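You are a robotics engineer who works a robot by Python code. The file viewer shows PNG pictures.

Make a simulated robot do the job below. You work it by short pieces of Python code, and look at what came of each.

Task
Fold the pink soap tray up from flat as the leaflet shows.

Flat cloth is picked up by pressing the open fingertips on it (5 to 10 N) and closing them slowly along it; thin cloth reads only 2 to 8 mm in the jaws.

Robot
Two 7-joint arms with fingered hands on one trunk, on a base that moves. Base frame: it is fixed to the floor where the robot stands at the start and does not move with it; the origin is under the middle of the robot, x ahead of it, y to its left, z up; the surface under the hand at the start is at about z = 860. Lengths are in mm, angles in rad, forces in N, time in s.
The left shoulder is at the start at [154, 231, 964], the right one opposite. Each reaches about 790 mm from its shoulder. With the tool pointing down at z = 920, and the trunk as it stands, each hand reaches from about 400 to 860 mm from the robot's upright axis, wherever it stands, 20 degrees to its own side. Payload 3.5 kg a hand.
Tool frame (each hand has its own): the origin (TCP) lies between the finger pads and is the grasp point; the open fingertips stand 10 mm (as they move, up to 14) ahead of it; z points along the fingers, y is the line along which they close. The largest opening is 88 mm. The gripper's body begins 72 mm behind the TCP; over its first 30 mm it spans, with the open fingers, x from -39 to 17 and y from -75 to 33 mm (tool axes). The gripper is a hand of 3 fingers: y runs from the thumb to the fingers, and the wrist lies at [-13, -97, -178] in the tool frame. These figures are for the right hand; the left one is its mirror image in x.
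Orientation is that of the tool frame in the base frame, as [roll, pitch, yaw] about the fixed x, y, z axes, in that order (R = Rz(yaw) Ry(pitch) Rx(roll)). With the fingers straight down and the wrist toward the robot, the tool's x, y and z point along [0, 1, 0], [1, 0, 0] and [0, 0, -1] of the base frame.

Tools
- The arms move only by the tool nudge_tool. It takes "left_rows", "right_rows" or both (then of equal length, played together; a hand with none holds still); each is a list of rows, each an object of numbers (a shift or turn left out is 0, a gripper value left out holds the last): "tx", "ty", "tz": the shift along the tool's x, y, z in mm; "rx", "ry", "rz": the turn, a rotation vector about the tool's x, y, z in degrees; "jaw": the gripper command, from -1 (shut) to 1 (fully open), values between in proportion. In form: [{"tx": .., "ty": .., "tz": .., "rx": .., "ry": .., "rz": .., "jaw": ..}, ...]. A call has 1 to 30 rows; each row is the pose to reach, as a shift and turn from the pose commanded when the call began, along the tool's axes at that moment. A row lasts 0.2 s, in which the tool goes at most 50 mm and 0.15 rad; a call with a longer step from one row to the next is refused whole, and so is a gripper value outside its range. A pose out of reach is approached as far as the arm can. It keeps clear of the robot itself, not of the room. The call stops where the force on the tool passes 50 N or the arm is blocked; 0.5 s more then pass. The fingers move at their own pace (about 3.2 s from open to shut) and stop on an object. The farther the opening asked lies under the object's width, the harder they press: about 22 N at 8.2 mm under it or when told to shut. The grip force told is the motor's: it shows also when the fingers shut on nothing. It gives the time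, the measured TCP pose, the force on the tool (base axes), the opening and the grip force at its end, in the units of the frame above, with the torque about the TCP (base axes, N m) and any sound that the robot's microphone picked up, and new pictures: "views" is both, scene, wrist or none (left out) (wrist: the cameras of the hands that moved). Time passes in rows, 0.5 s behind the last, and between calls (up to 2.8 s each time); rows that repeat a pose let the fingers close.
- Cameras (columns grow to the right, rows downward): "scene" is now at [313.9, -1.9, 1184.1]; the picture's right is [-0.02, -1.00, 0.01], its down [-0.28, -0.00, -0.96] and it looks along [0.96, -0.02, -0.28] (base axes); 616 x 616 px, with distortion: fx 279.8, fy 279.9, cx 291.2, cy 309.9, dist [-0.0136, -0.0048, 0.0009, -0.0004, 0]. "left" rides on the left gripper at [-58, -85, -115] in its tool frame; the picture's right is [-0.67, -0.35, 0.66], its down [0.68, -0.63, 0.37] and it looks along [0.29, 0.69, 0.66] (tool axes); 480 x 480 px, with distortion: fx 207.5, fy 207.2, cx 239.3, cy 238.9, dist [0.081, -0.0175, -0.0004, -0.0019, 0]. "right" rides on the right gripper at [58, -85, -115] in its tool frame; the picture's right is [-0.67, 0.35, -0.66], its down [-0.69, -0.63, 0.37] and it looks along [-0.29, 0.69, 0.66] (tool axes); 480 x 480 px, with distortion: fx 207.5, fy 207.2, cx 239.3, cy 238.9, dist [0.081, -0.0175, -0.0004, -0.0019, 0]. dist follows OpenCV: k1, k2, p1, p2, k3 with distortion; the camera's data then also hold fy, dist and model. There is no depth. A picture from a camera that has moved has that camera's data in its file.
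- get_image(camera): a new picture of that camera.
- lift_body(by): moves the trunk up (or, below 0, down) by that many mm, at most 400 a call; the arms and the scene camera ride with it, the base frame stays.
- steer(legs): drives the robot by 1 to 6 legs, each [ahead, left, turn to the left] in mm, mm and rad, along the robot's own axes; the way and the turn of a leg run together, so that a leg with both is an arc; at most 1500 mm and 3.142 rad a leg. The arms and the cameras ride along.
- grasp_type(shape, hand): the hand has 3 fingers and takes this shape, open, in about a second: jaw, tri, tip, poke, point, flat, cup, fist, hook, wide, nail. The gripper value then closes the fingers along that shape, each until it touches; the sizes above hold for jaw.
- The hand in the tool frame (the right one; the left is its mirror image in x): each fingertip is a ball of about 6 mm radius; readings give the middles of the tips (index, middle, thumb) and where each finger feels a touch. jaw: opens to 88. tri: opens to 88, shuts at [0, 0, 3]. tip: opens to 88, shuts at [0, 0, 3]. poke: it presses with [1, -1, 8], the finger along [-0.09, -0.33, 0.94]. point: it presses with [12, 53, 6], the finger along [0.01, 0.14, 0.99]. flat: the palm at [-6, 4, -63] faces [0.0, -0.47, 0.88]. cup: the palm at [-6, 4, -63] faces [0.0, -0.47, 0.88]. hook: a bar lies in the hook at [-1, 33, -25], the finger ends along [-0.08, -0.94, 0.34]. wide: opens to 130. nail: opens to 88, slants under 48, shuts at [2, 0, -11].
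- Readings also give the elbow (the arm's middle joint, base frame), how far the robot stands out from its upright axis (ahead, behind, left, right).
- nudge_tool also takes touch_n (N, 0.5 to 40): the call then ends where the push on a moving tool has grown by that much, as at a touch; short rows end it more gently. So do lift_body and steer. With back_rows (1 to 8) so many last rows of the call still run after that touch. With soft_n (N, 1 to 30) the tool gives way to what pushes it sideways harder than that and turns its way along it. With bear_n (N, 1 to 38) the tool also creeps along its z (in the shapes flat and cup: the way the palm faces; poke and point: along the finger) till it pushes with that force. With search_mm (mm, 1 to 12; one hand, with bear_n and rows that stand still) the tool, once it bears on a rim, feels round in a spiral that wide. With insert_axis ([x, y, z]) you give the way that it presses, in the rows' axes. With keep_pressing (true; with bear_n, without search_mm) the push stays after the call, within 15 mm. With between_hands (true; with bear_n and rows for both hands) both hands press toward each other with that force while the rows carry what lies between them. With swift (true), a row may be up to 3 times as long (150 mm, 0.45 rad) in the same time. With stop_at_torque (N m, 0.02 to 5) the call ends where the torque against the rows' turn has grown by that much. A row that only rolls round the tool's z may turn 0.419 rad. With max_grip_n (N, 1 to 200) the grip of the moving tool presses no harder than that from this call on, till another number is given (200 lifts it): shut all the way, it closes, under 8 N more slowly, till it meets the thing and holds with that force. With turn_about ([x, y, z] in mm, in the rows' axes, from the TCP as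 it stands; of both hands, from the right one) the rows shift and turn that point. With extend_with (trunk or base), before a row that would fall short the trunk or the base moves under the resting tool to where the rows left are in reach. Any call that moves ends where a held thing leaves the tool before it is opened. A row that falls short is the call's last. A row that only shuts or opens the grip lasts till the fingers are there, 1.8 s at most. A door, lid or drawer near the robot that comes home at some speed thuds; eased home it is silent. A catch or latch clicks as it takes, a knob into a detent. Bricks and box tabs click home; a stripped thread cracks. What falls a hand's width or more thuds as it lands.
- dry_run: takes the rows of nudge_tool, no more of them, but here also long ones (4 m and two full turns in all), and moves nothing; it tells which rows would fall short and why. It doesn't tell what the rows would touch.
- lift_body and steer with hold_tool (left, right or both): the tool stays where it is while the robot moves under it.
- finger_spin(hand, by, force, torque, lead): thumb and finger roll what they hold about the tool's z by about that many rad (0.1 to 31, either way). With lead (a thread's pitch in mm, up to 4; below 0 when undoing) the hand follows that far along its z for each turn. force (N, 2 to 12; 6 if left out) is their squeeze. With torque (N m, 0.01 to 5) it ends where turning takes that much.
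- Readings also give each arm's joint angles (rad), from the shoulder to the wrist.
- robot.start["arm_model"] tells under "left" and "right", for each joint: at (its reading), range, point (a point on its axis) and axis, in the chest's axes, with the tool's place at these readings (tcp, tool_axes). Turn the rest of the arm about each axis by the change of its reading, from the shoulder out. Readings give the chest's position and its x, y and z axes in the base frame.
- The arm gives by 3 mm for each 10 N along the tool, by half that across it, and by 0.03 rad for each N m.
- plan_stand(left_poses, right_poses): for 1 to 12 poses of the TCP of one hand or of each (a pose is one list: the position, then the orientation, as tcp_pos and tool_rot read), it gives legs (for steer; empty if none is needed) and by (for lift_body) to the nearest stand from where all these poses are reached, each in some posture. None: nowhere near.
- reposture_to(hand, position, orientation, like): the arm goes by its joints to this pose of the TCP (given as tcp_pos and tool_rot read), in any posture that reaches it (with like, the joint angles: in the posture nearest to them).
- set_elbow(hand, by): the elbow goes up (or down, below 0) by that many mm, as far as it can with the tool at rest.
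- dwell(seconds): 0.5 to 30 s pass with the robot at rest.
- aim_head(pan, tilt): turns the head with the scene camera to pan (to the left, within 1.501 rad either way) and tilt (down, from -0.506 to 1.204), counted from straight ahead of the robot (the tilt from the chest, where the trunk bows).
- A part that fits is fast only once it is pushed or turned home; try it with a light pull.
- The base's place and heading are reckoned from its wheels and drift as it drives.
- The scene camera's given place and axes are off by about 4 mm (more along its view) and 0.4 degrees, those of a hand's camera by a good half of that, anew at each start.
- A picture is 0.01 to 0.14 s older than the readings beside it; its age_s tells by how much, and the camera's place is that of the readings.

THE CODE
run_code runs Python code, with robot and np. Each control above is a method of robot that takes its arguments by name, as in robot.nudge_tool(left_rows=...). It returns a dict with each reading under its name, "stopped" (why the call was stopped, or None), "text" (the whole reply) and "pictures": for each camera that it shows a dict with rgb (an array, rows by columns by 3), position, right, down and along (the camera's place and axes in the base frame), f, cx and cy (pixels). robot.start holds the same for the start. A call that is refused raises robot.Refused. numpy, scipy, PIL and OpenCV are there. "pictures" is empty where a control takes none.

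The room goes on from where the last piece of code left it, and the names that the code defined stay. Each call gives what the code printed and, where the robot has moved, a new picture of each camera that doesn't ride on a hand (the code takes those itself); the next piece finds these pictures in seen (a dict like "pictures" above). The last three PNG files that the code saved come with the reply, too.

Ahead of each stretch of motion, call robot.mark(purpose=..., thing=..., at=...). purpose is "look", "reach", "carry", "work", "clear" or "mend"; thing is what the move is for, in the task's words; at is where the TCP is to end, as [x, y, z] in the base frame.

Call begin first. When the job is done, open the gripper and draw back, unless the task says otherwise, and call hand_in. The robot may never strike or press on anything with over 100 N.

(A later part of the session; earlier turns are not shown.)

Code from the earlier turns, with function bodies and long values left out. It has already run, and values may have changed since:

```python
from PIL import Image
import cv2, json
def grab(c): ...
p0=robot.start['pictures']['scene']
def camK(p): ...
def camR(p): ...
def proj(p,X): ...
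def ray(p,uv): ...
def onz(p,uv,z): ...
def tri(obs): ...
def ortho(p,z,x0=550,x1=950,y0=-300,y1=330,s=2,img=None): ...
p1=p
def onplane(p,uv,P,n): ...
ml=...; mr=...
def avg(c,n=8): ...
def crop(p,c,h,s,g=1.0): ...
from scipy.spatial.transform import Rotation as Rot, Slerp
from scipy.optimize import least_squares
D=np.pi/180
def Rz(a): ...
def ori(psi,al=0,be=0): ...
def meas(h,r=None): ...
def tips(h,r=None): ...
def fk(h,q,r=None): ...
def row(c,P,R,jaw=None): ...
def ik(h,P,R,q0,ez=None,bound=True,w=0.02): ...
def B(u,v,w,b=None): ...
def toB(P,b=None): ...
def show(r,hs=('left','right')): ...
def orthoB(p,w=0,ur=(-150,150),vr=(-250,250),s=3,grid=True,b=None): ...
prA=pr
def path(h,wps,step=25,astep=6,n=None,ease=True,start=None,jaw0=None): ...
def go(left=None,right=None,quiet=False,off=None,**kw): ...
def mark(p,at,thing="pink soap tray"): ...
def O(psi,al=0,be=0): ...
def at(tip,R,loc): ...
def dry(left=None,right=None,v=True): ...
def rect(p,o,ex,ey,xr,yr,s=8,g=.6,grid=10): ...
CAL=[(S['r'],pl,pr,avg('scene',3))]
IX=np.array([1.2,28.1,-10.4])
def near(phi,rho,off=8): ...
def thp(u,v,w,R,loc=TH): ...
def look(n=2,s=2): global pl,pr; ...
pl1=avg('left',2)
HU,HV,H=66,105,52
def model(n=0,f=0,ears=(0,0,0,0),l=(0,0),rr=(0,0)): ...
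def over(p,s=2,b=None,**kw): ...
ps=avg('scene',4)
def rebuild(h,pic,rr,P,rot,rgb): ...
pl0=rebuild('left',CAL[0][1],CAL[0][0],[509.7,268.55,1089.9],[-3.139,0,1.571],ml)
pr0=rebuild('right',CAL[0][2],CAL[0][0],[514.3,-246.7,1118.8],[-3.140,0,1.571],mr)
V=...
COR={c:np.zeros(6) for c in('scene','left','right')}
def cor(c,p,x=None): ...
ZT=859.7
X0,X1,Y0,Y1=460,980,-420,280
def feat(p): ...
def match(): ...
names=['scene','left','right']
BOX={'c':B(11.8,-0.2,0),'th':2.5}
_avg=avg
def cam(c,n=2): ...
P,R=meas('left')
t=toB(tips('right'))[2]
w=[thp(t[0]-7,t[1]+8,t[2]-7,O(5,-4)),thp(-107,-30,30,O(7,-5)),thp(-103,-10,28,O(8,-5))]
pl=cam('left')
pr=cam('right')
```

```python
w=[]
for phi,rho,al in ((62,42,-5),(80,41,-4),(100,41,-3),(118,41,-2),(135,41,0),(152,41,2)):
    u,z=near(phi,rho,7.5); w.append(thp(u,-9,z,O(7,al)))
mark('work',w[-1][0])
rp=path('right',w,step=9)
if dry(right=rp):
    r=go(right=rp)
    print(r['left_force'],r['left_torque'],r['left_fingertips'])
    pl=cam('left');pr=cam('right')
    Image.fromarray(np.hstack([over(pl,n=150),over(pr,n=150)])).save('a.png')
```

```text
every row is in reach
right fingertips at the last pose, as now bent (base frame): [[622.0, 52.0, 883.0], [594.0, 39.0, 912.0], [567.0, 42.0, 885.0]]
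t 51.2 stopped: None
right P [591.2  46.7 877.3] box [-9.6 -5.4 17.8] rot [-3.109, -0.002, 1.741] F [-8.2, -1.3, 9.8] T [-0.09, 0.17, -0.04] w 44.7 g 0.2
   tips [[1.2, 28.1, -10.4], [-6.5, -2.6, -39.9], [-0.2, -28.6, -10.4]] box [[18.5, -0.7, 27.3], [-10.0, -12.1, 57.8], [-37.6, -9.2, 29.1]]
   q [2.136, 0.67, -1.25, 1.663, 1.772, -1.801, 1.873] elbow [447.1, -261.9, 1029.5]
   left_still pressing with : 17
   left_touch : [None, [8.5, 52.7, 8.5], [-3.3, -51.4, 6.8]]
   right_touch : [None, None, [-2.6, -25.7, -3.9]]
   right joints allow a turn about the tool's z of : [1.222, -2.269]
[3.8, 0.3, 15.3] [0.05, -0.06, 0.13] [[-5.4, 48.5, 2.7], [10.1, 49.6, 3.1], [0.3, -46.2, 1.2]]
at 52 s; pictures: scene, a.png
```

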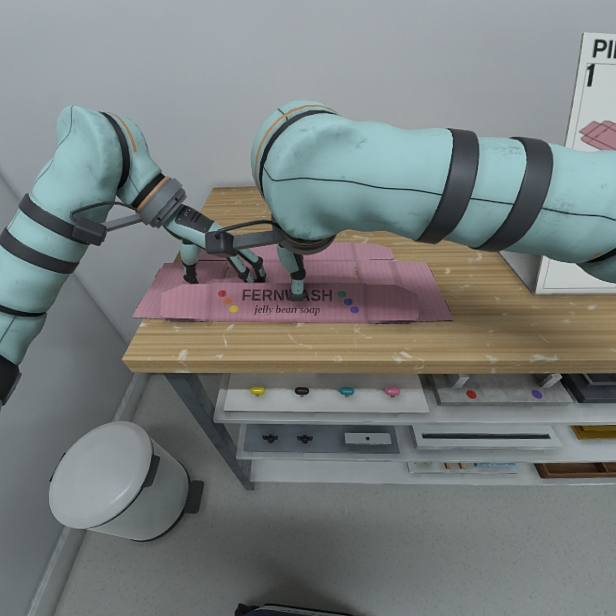

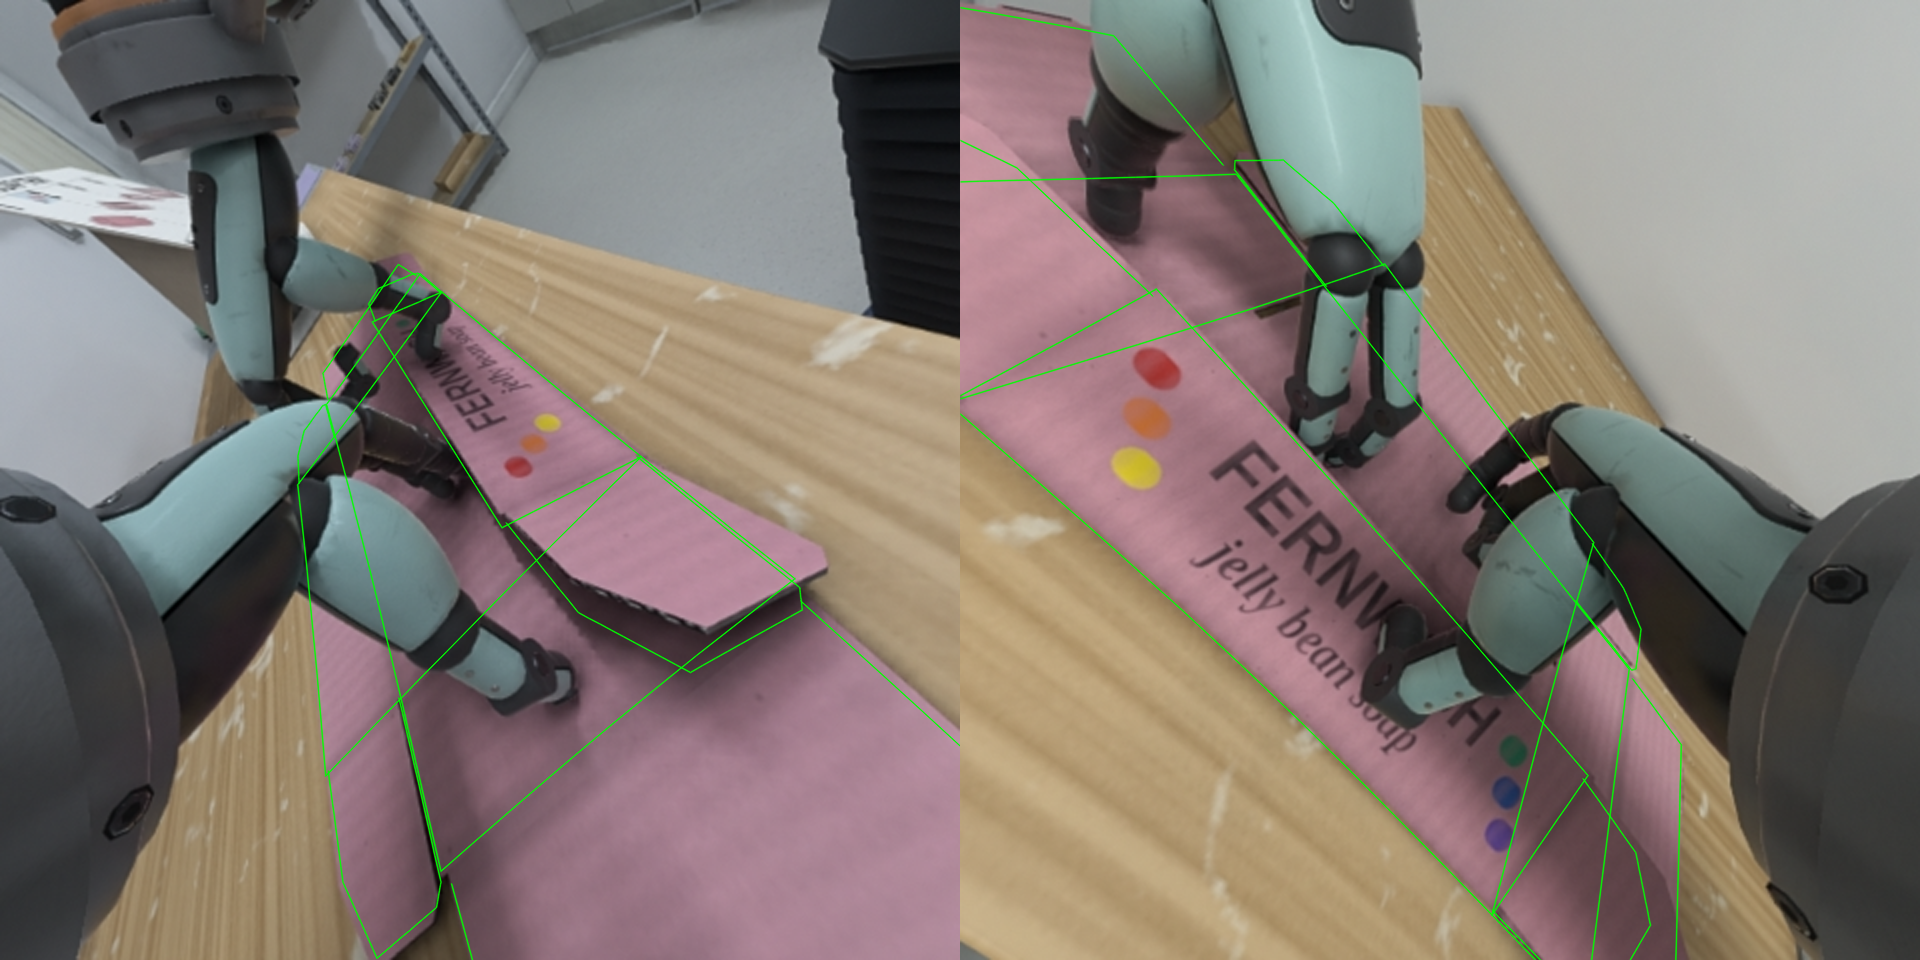

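```python
w=[]
for phi,rho,al in ((135,42,0),(115,43,-1),(95,45,-1),(78,47,-1)):
    u,z=near(phi,rho,7.5); w.append(thp(u,-9,z,O(7,al)))
mark('clear',w[-1][0])
r=go(right=path('right',w,step=9),off={'right':[1.2,0.2,-3]})
pl=cam('left');pr=cam('right')
Image.fromarray(np.hstack([over(pl,n=80),over(pr,n=80)])).save('a.png')
```

```text
t 53.9 stopped: None
right P [548.4  43.9 892.9] box [-52.5  -6.4  33.4] rot [3.127, 0.003, 1.741] F [-0.8, -0.6, 0.3] T [-0.01, -0.02, -0.02] w 44.7 g 0.0
   tips [[1.2, 28.1, -10.4], [-6.5, -2.6, -39.9], [0.6, -29.0, -11.0]] box [[-24.9, -1.6, 44.2], [-54.8, -13.1, 73.3], [-81.5, -9.4, 44.0]]
   q [2.218, 0.719, -1.279, 1.855, 1.824, -1.857, 2.063] elbow [442.0, -272.0, 1055.9]
   left_still pressing with : 17
   left_touch : [None, [8.1, 53.2, 10.0], [-3.6, -50.9, 7.1]]
   right joints allow a turn about the tool's z of : [1.222, -2.269]
at 55 s; pictures: scene, a.png
```

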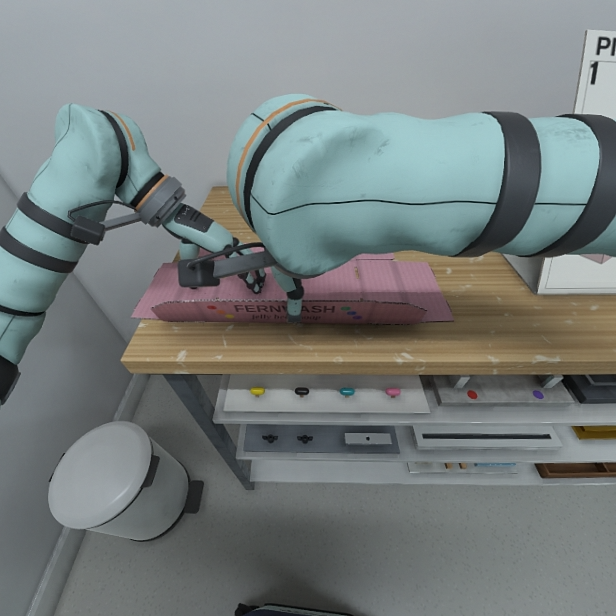

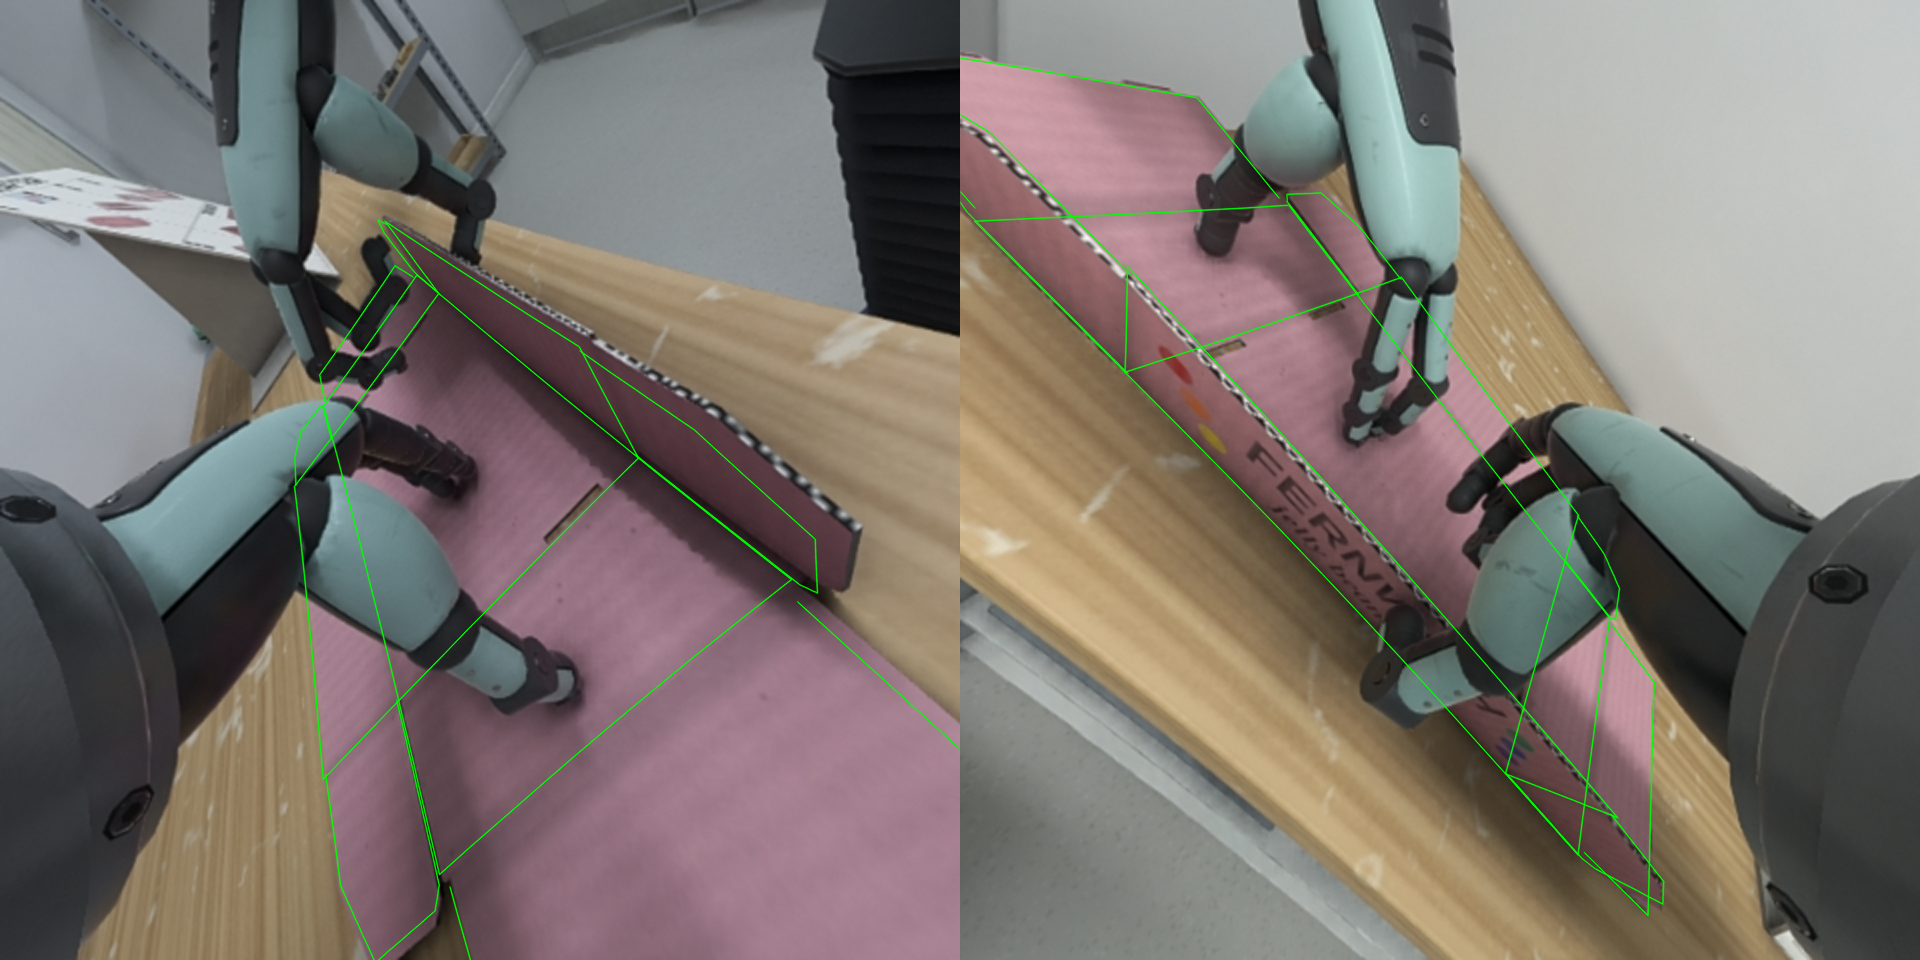

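```python
def ixp(u,v,w,R): return thp(u,v,w,R,IX)
Rf=O(4,8)
w=[thp(-82,-14,66,O(7,0)),thp(-45,-25,72,O(6,3)),ixp(100,-35,36,O(4,7)),ixp(126,-35,13,Rf)]
rp=path('right',w,step=20)
if dry(right=rp):
    mark('reach',ixp(126,-35,7,Rf)[0])
    r=go(right=rp)
    r=go(right=path('right',[ixp(126,-35,3,Rf)],step=1,ease=False),touch_n=1.5)
    pl=cam('left');pr=cam('right',4)
    Image.fromarray(np.hstack([over(pl,n=78),over(pr,n=78)])).save('a.png')
    Image.fromarray(orthoB(pr,1.5,(40,160),(-100,60),s=6)).save('b.png')
```

```text
every row is in reach
right fingertips at the last pose, as now bent (base frame): [[728.0, 23.0, 873.0], [702.0, 12.0, 905.0], [672.0, 17.0, 881.0]]
t 59.4 stopped: None
right P [699.   18.5 865.7] box [ 96.9 -38.3   6.2] rot [-3.005, 0.001, 1.679] F [-0.5, -0.1, 1.0] T [0.01, 0.0, -0.01] w 44.3 g 0.0
   tips [[1.2, 28.1, -10.4], [-6.5, -2.6, -39.9], [0.6, -29.0, -11.0]] box [[126.0, -35.2, 12.7], [100.2, -44.6, 46.1], [69.7, -39.5, 21.0]]
   q [2.087, 0.539, -1.201, 1.1, 1.763, -1.714, 1.436] elbow [455.5, -230.1, 1006.9]
   left_still pressing with : 17
   left_touch : [None, [7.8, 53.2, 8.4], [-4.2, -51.5, 7.3]]
   right joints allow a turn about the tool's z of : [0.873, -1.222]
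t 61.9 stopped: stopped in row 10 (right hand): the force on the tool changed by as much as was asked; the commanded pose now lies on the row's line, as far along as the tool got
right P [698.4  19.8 857.9] box [ 96.4 -37.   -1.6] rot [-3.009, 0.003, 1.682] F [0.0, 0.2, 0.6] T [0.01, 0.0, 0.01] w 44.4 g 0.0
   tips [[0.1, 28.1, -10.6], [-6.5, -2.6, -39.9], [0.6, -29.0, -11.0]] box [[125.5, -34.9, 5.2], [99.5, -43.2, 38.3], [69.1, -38.2, 13.1]]
   q [2.079, 0.536, -1.204, 1.101, 1.749, -1.702, 1.435] elbow [456.2, -228.3, 1002.3]
   left_still pressing with : 17
   left_touch : [None, [8.2, 53.5, 8.6], [-4.2, -50.5, 7.2]]
   right_touch : [[2.8, 26.6, -4.2], None, None]
   right joints allow a turn about the tool's z of : [0.873, -1.222]
   stopped in row 10 (right hand) : the force on the tool changed by as much as was asked; the commanded pose now lies on the row's line, as far along as the tool got
at 63 s; pictures: scene, a.png, b.png
```

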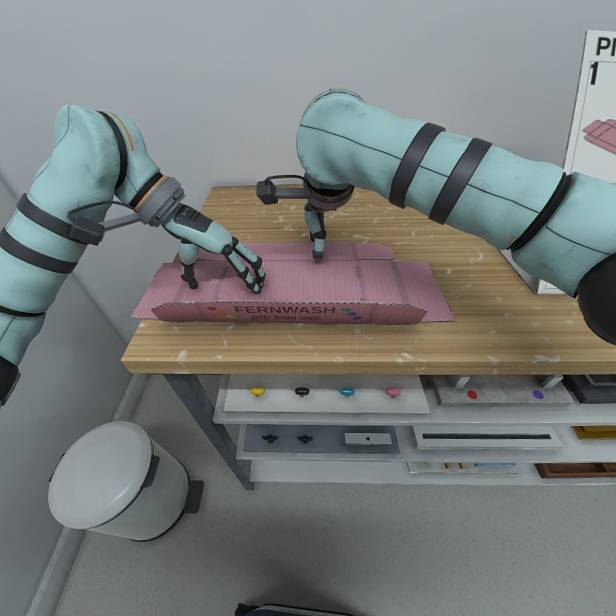

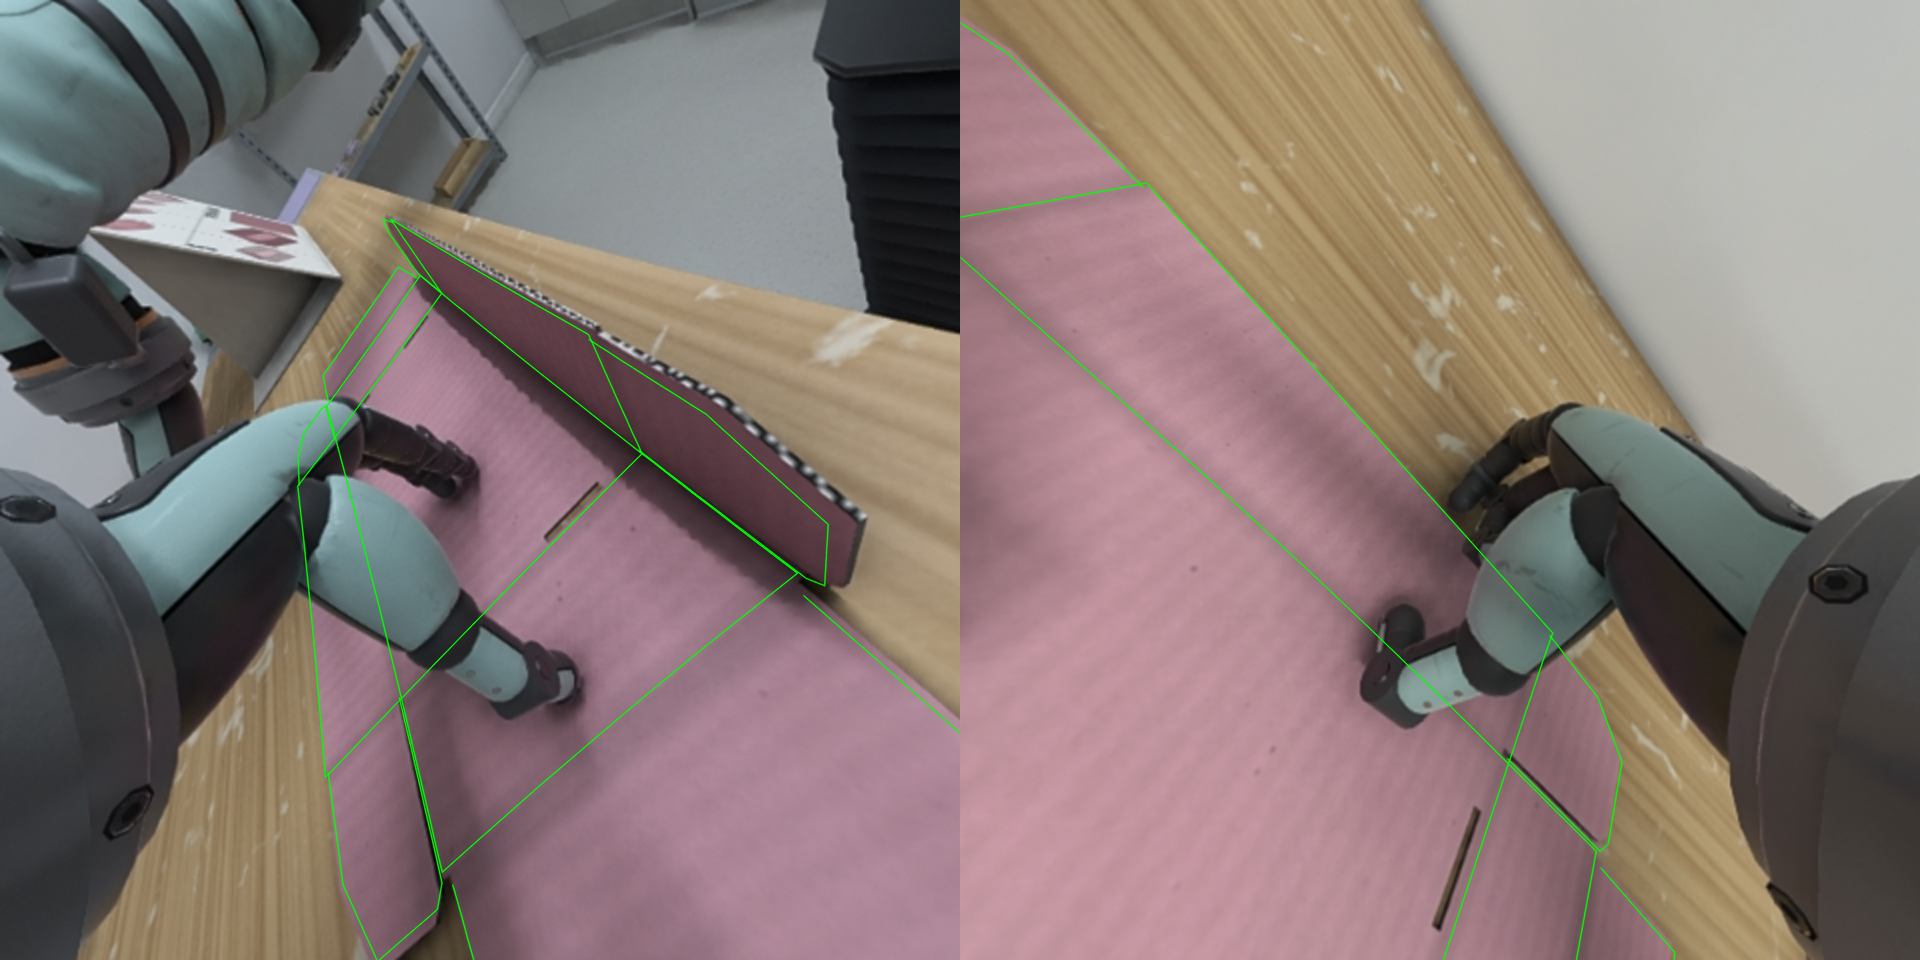

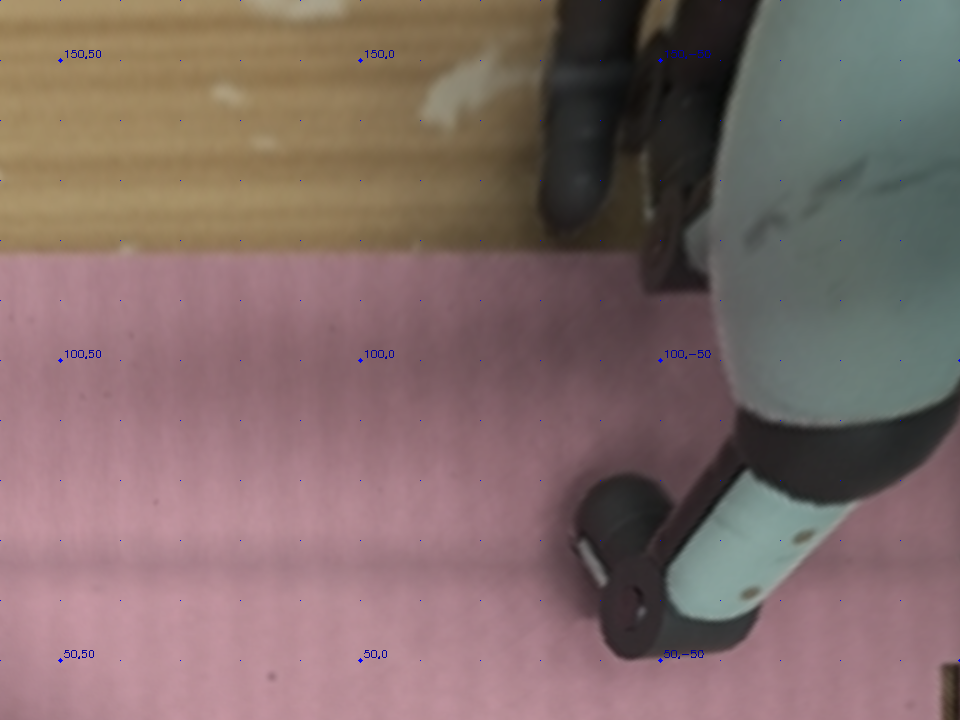

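```python
IX=np.array([0.3,28.1,-10.5]); NI=np.array([0.3,26.6,-4.2])
P,R=meas('right'); n0=toB(P+R@NI); print(n0)
Rf=O(2,15)
w=[thp(n0[0]-2.5,n0[1],n0[2]-0.4,Rf,NI),thp(113,n0[1],n0[2]-0.5,Rf,NI)]
mark('work',w[-1][0])
rp=path('right',w,step=1.0,astep=2.4,ease=False)
r=go(right=rp,touch_n=4.5)
P,R=meas('right'); print(toB(P+R@NI))
pr=cam('right',4)
Image.fromarray(orthoB(pr,1.5,(40,160),(-100,60),s=6)).save('b.png')
```

```text
[123.19 -34.87  -0.95]
t 65.7 stopped: stopped in row 12 (right hand): the force on the tool changed by as much as was asked; the commanded pose now lies on the row's line, as far along as the tool got
right P [692.2  20.1 862.6] box [ 90.2 -36.4   3.1] rot [-2.874, -0.009, 1.651] F [4.1, 2.2, 1.5] T [0.03, -0.05, 0.06] w 46.6 g 0.0
   tips [[0.1, 30.1, -10.9], [-6.5, -2.6, -39.9], [0.6, -29.0, -11.0]] box [[122.1, -35.2, 5.7], [98.5, -43.0, 42.2], [65.1, -36.9, 21.4]]
   q [2.108, 0.473, -1.183, 0.937, 1.901, -1.817, 1.41] elbow [452.1, -206.5, 1009.8]
   left_still pressing with : 17
   left_touch : [None, [8.6, 53.0, 9.9], [-4.0, -51.7, 6.7]]
   right_touch : [[-2.0, 27.7, -5.2], None, None]
   right joints allow a turn about the tool's z of : [0.524, -1.047]
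   stopped in row 12 (right hand) : the force on the tool changed by as much as was asked; the commanded pose now lies on the row's line, as far along as the tool got
[116.91 -35.11   0.12]
at 66 s; pictures: scene, b.png
```

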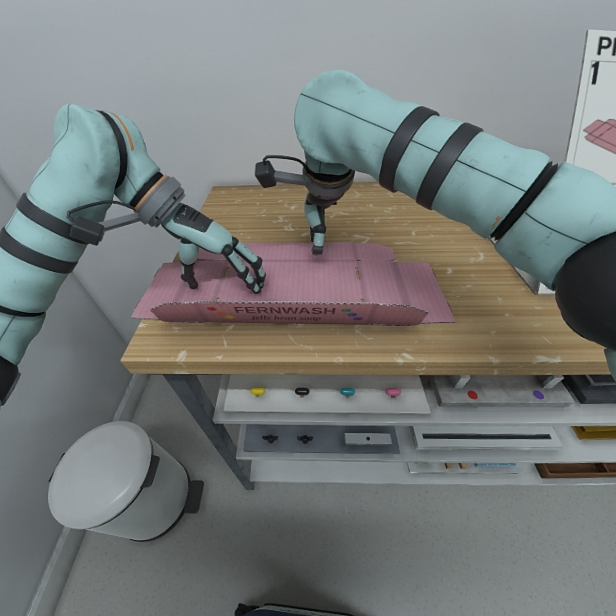

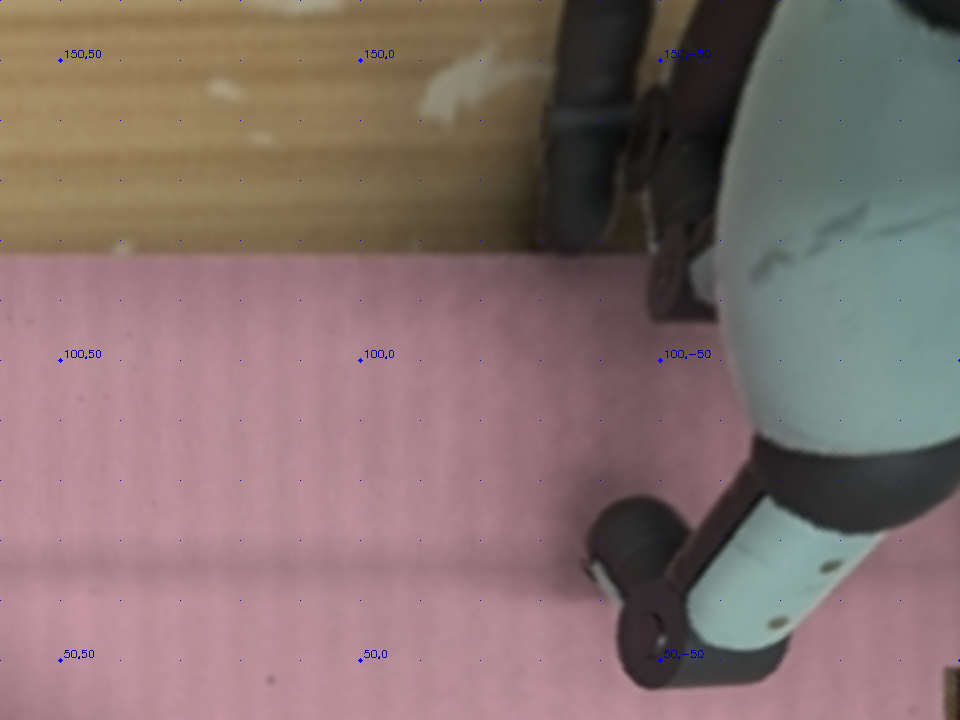

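```python
def far(phi,rho,off=0):
    a=phi*D; return np.array([66+rho*np.cos(a)+off*np.sin(a), 0.5+rho*np.sin(a)-off*np.cos(a)])
w=[]
for phi,rho,al in ((3,50.0,15),(10,50,14),(20,50,12),(30,50,10)):
    u,z=far(phi,rho); w.append(thp(u,-35,z,O(2,al),NI))
mark('work',w[-1][0])
r=go(right=path('right',w,step=4),off={'right':[-0.3,-0.2,-0.2]})
P,R=meas('right'); print(toB(P+R@NI))
pl=cam('left');pr=cam('right')
Image.fromarray(np.hstack([over(pl,n=78,f=30),over(pr,n=78,f=30)])).save('a.png')
```

```text
t 68.4 stopped: None
right P [685.4  20.  884.7] box [ 83.4 -36.2  25.2] rot [-2.963, 0.008, 1.655] F [0.3, -0.6, 0.2] T [0.0, 0.02, -0.01] w 44.9 g 0.1
   tips [[0.4, 27.5, -9.6], [-6.5, -2.6, -39.9], [0.6, -29.0, -11.0]] box [[112.1, -34.6, 29.8], [88.2, -42.2, 65.0], [56.8, -36.6, 41.2]]
   q [2.131, 0.532, -1.192, 1.08, 1.859, -1.815, 1.496] elbow [452.6, -223.4, 1020.3]
   left_still pressing with : 17
   left_touch : [None, [8.0, 52.9, 10.4], [-4.1, -50.9, 7.5]]
   right joints allow a turn about the tool's z of : [0.698, -1.222]
[110.26 -34.83  24.61]
at 69 s; pictures: scene, a.png
```

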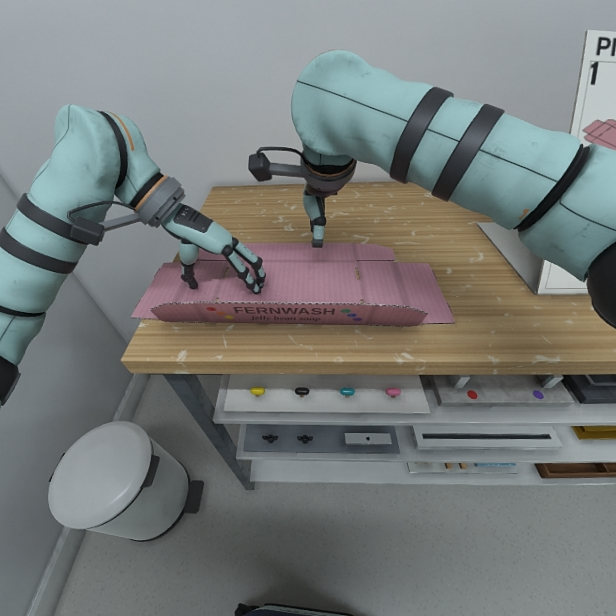

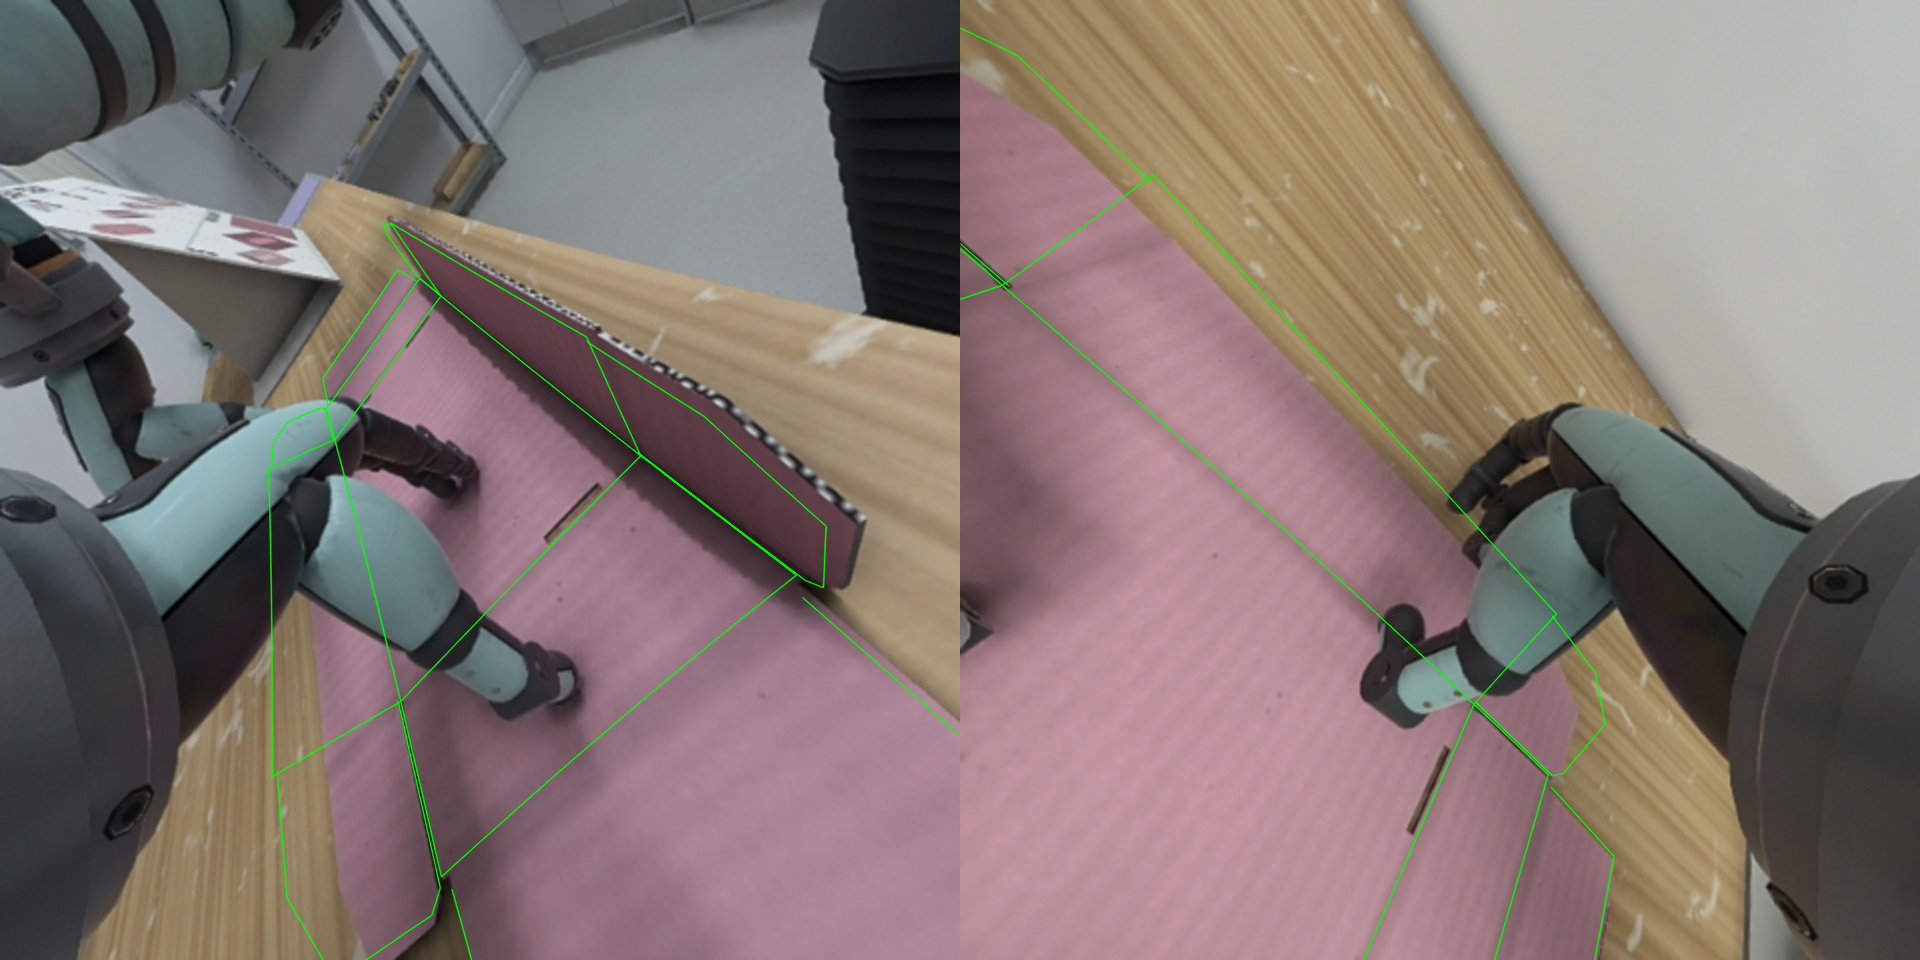

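```python
IO=np.array([-0.2,49.5,2.5]); TO=np.array([-0.3,-50.4,1.3])
Rf=O(5,3)
w=[thp(124,-26,22,O(5,5),IO)+(0.8,),thp(126,-22,10,Rf,IO)+(1.0,)]
rp=path('right',w,n=10)
if dry(right=rp):
    mark('mend',thp(121,-22,4,Rf,IO)[0])
    r=go(right=rp)
    P,R=meas('left'); r=go(left=[(P,R)]*2,bear_n=24,keep_pressing=True)
    r=go(right=path('right',[thp(126,-22,1,Rf,IO)],step=1.2,ease=False),touch_n=2.5)
    pl=cam('left');pr=cam('right',4)
    Image.fromarray(np.hstack([over(pl,n=78),over(pr,n=78)])).save('a.png')
    Image.fromarray(orthoB(pr,1.5,(40,160),(-120,120),s=5)).save('b.png')
```

```text
every row is in reach
right fingertips at the last pose, as now bent (base frame): [[705.0, 33.0, 884.0], [677.0, 22.0, 914.0], [649.0, 27.0, 887.0]]
t 73.5 stopped: None
right P [676.5  28.5 876.5] box [ 74.9 -27.3  17. ] rot [-3.092, -0.001, 1.699] F [-0.3, 0.5, -0.4] T [0.01, -0.01, -0.06] w 83.0 g 0.0
   tips [[0.4, 49.1, 2.0], [-6.5, -2.6, -39.9], [0.0, -50.3, 1.1]] box [[123.6, -22.8, 12.6], [74.8, -33.9, 57.0], [24.7, -31.6, 18.4]]
   q [2.089, 0.593, -1.201, 1.293, 1.7, -1.716, 1.566] elbow [453.3, -244.5, 1010.3]
   left_still pressing with : 17
   left_touch : [None, [8.6, 52.4, 10.0], [-4.3, -50.4, 7.5]]
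   right joints allow a turn about the tool's z of : [1.047, -1.571]
t 74.1 stopped: None
left P [592.6 145.9 870. ] box [-3.8 93.6 10.5] rot [3.117, -0.005, -0.036] F [1.7, 0.6, 24.1] T [-0.13, -0.06, -0.21] w 77.5 g 0.1
   tips [[-5.4, 48.5, 2.7], [8.6, 49.9, 3.1], [-0.2, -46.8, -0.2]] box [[-13.1, 45.6, 9.0], [0.8, 43.1, 8.7], [-0.3, 140.3, 9.5]]
   q [1.473, 0.892, -0.379, 1.539, 2.443, -2.096, 0.028] elbow [409.2, 387.9, 891.4]
   left_mean force : [1.22, -0.09, 20.43]
   left_still pressing with : 24
   left_touch : [None, [7.6, 51.4, 8.8], [-3.3, -51.3, 7.5]]
   right_mean force : [0.04, -0.27, 0.14]
   left joints allow a turn about the tool's z of : [0.524, -2.443]
t 76.7 stopped: stopped in row 10 (right hand): the force on the tool changed by as much as was asked; the commanded pose now lies on the row's line, as far along as the tool got
right P [678.4  31.3 868.9] box [ 76.9 -24.6   9.4] rot [-3.094, -0.002, 1.698] F [-0.1, 0.8, 1.9] T [-0.01, -0.04, 0.02] w 76.6 g 0.1
   tips [[-0.6, 50.0, 0.7], [-6.5, -2.6, -39.9], [0.0, -50.3, 1.1]] box [[126.7, -21.0, 6.3], [76.7, -31.2, 49.4], [26.8, -28.8, 10.7]]
   q [2.075, 0.583, -1.206, 1.288, 1.677, -1.7, 1.564] elbow [452.4, -240.4, 1005.9]
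   left_still pressing with : 24
   left_touch : [None, [7.6, 52.2, 9.2], [-3.4, -51.2, 6.6]]
   right_touch : [[0.1, 50.5, 6.6], None, None]
   right joints allow a turn about the tool's z of : [1.047, -1.571]
   stopped in row 10 (right hand) : the force on the tool changed by as much as was asked; the commanded pose now lies on the row's line, as far along as the tool got
at 77 s; pictures: scene, a.png, b.png
```

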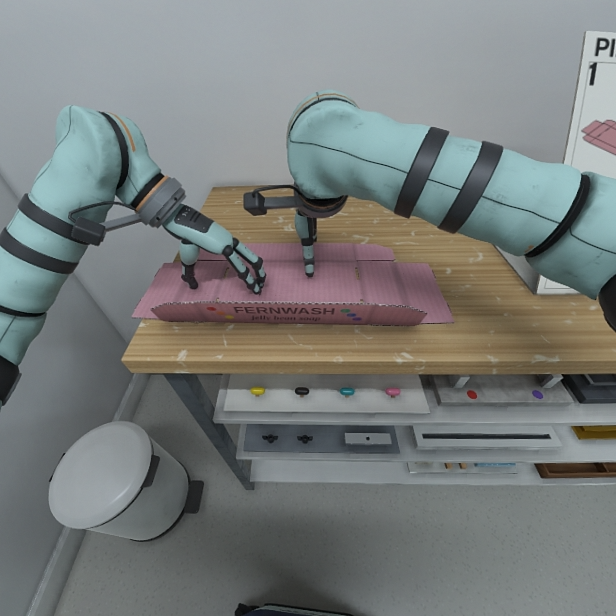

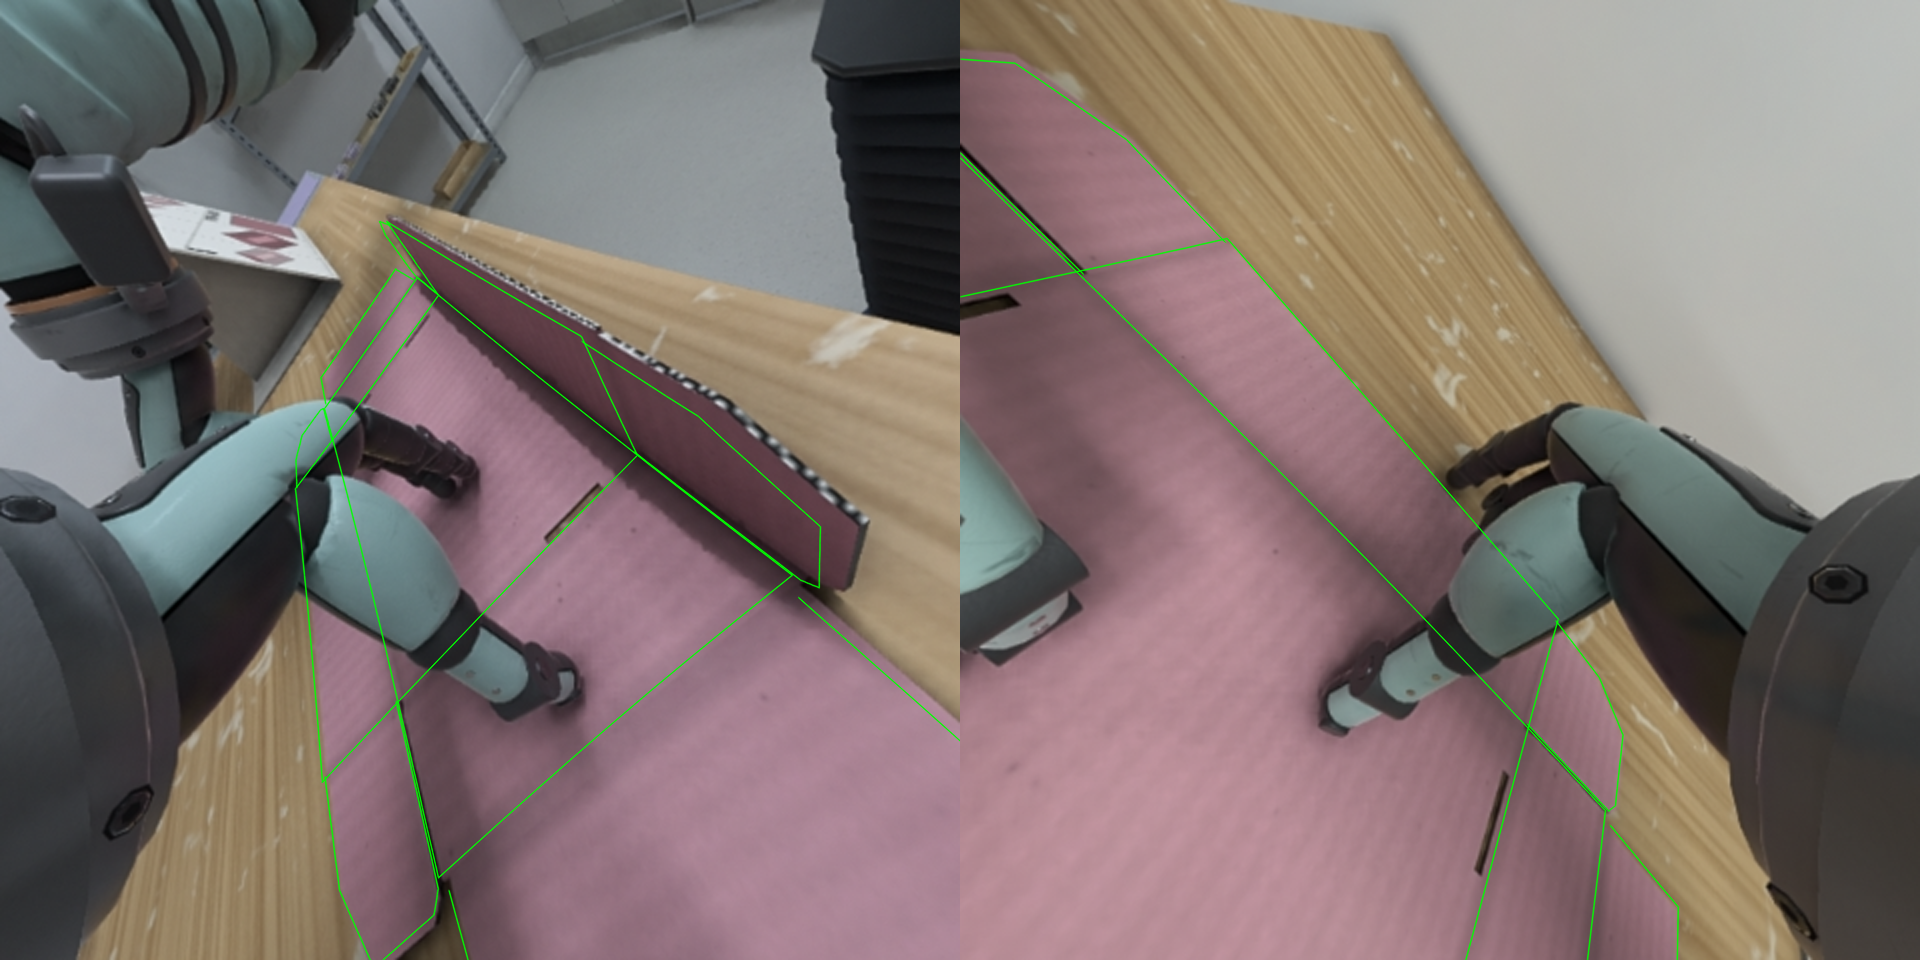

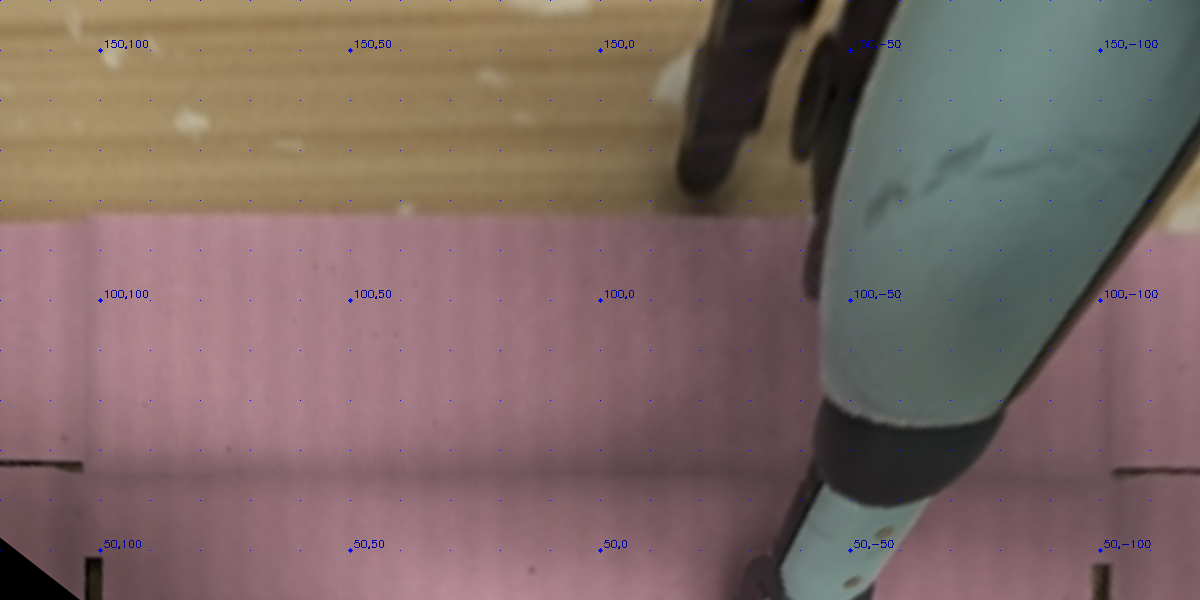

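```python
P,R=meas('right')
eu=Rz(BOX['th'])@[1,0,0]; ev=Rz(BOX['th'])@[0,1,0]; ez=np.array([0,0,1.])
R2=R@Rot.from_euler('x',0.5*D).as_matrix()
r=go(right=path('right',[(P-10*eu+0.2*ez,R2)],step=1.0,ease=False),touch_n=6)
pr=cam('right',4)
Image.fromarray(orthoB(pr,1.5,(40,160),(-120,120),s=5)).save('b.png')
```

```text
t 82.0 stopped: None
right P [669.4  30.6 869.7] box [ 67.9 -24.9  10.2] rot [-3.1, -0.004, 1.696] F [4.9, 0.4, 6.5] T [0.0, -0.32, -0.05] w 75.6 g 0.0
   tips [[-0.4, 45.2, 3.2], [-6.5, -2.6, -39.9], [-0.2, -51.0, 1.4]] box [[112.8, -21.6, 5.1], [67.5, -31.6, 50.1], [17.0, -29.3, 10.9]]
   q [2.077, 0.602, -1.21, 1.34, 1.682, -1.714, 1.606] elbow [452.7, -247.8, 1009.0]
   left_still pressing with : 24
   left_touch : [None, [7.6, 52.4, 9.4], [-4.6, -51.4, 6.2]]
   right_touch : [[-0.5, 45.5, 6.9], None, None]
   right joints allow a turn about the tool's z of : [1.047, -1.571]
at 83 s; pictures: scene, b.png
```

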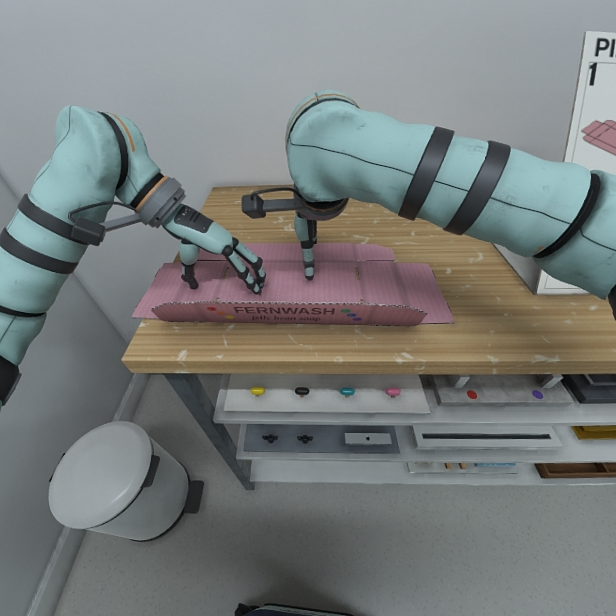

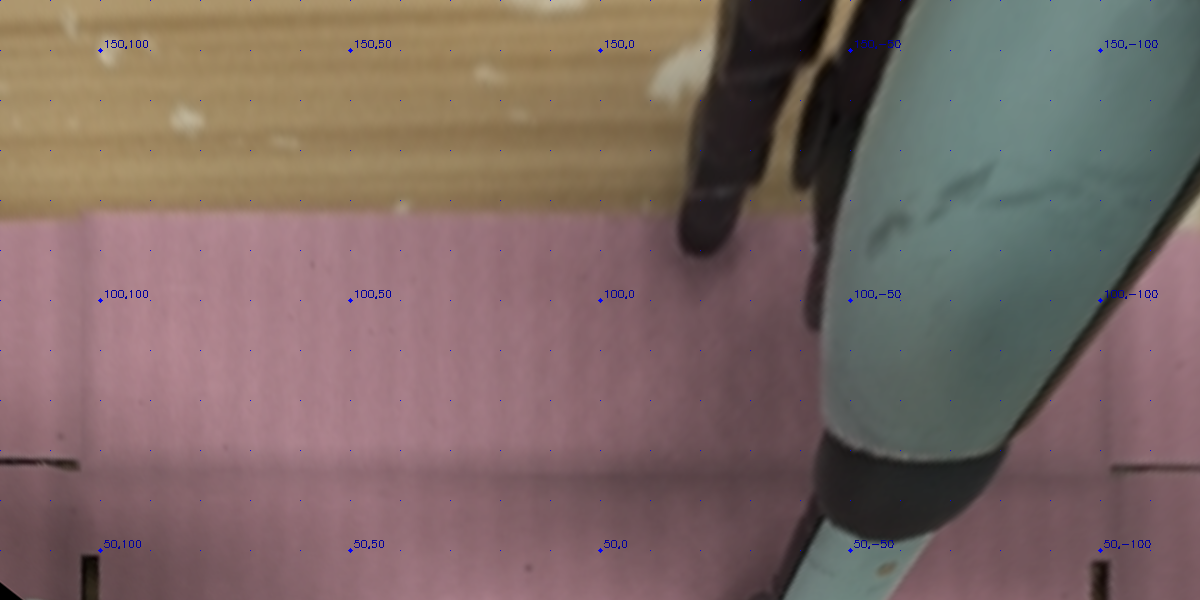

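```python
PL,RL=meas('left'); PR,RR=meas('right')
lp=path('left',[(PL+[0,0,22],RL,0.95),(B(-25,88,75),O(-62,-2),0.5),(B(-70,40,82),O(-12,-5),-0.15),(B(-80,25,66),O(0,-6),-0.35)],step=18)
rp=path('right',[(PR+[2,0,14],RR),(B(105,-30,32),O(3,8))],n=10)
print(len(lp))
def nearP(phi,rho,v): 
    u,z=near(phi,rho,0.5); return B(u,v,z)
dry(left=lp[::2]+[lp[-1],(nearP(77,36,25),O(0,-6)),(nearP(58,35,25),O(0,-25))],right=rp[::2]+[rp[-1]])
```

```text
22
every row is in reach
left fingertips at the last pose, as now bent (base frame): [[561.0, 71.0, 897.0], [562.0, 85.0, 896.0], [473.0, 71.0, 858.0]]
right fingertips at the last pose, as now bent (base frame): [[750.0, 32.0, 878.0], [710.0, 20.0, 927.0], [656.0, 22.0, 895.0]]
at 85 s; pictures: scene
```

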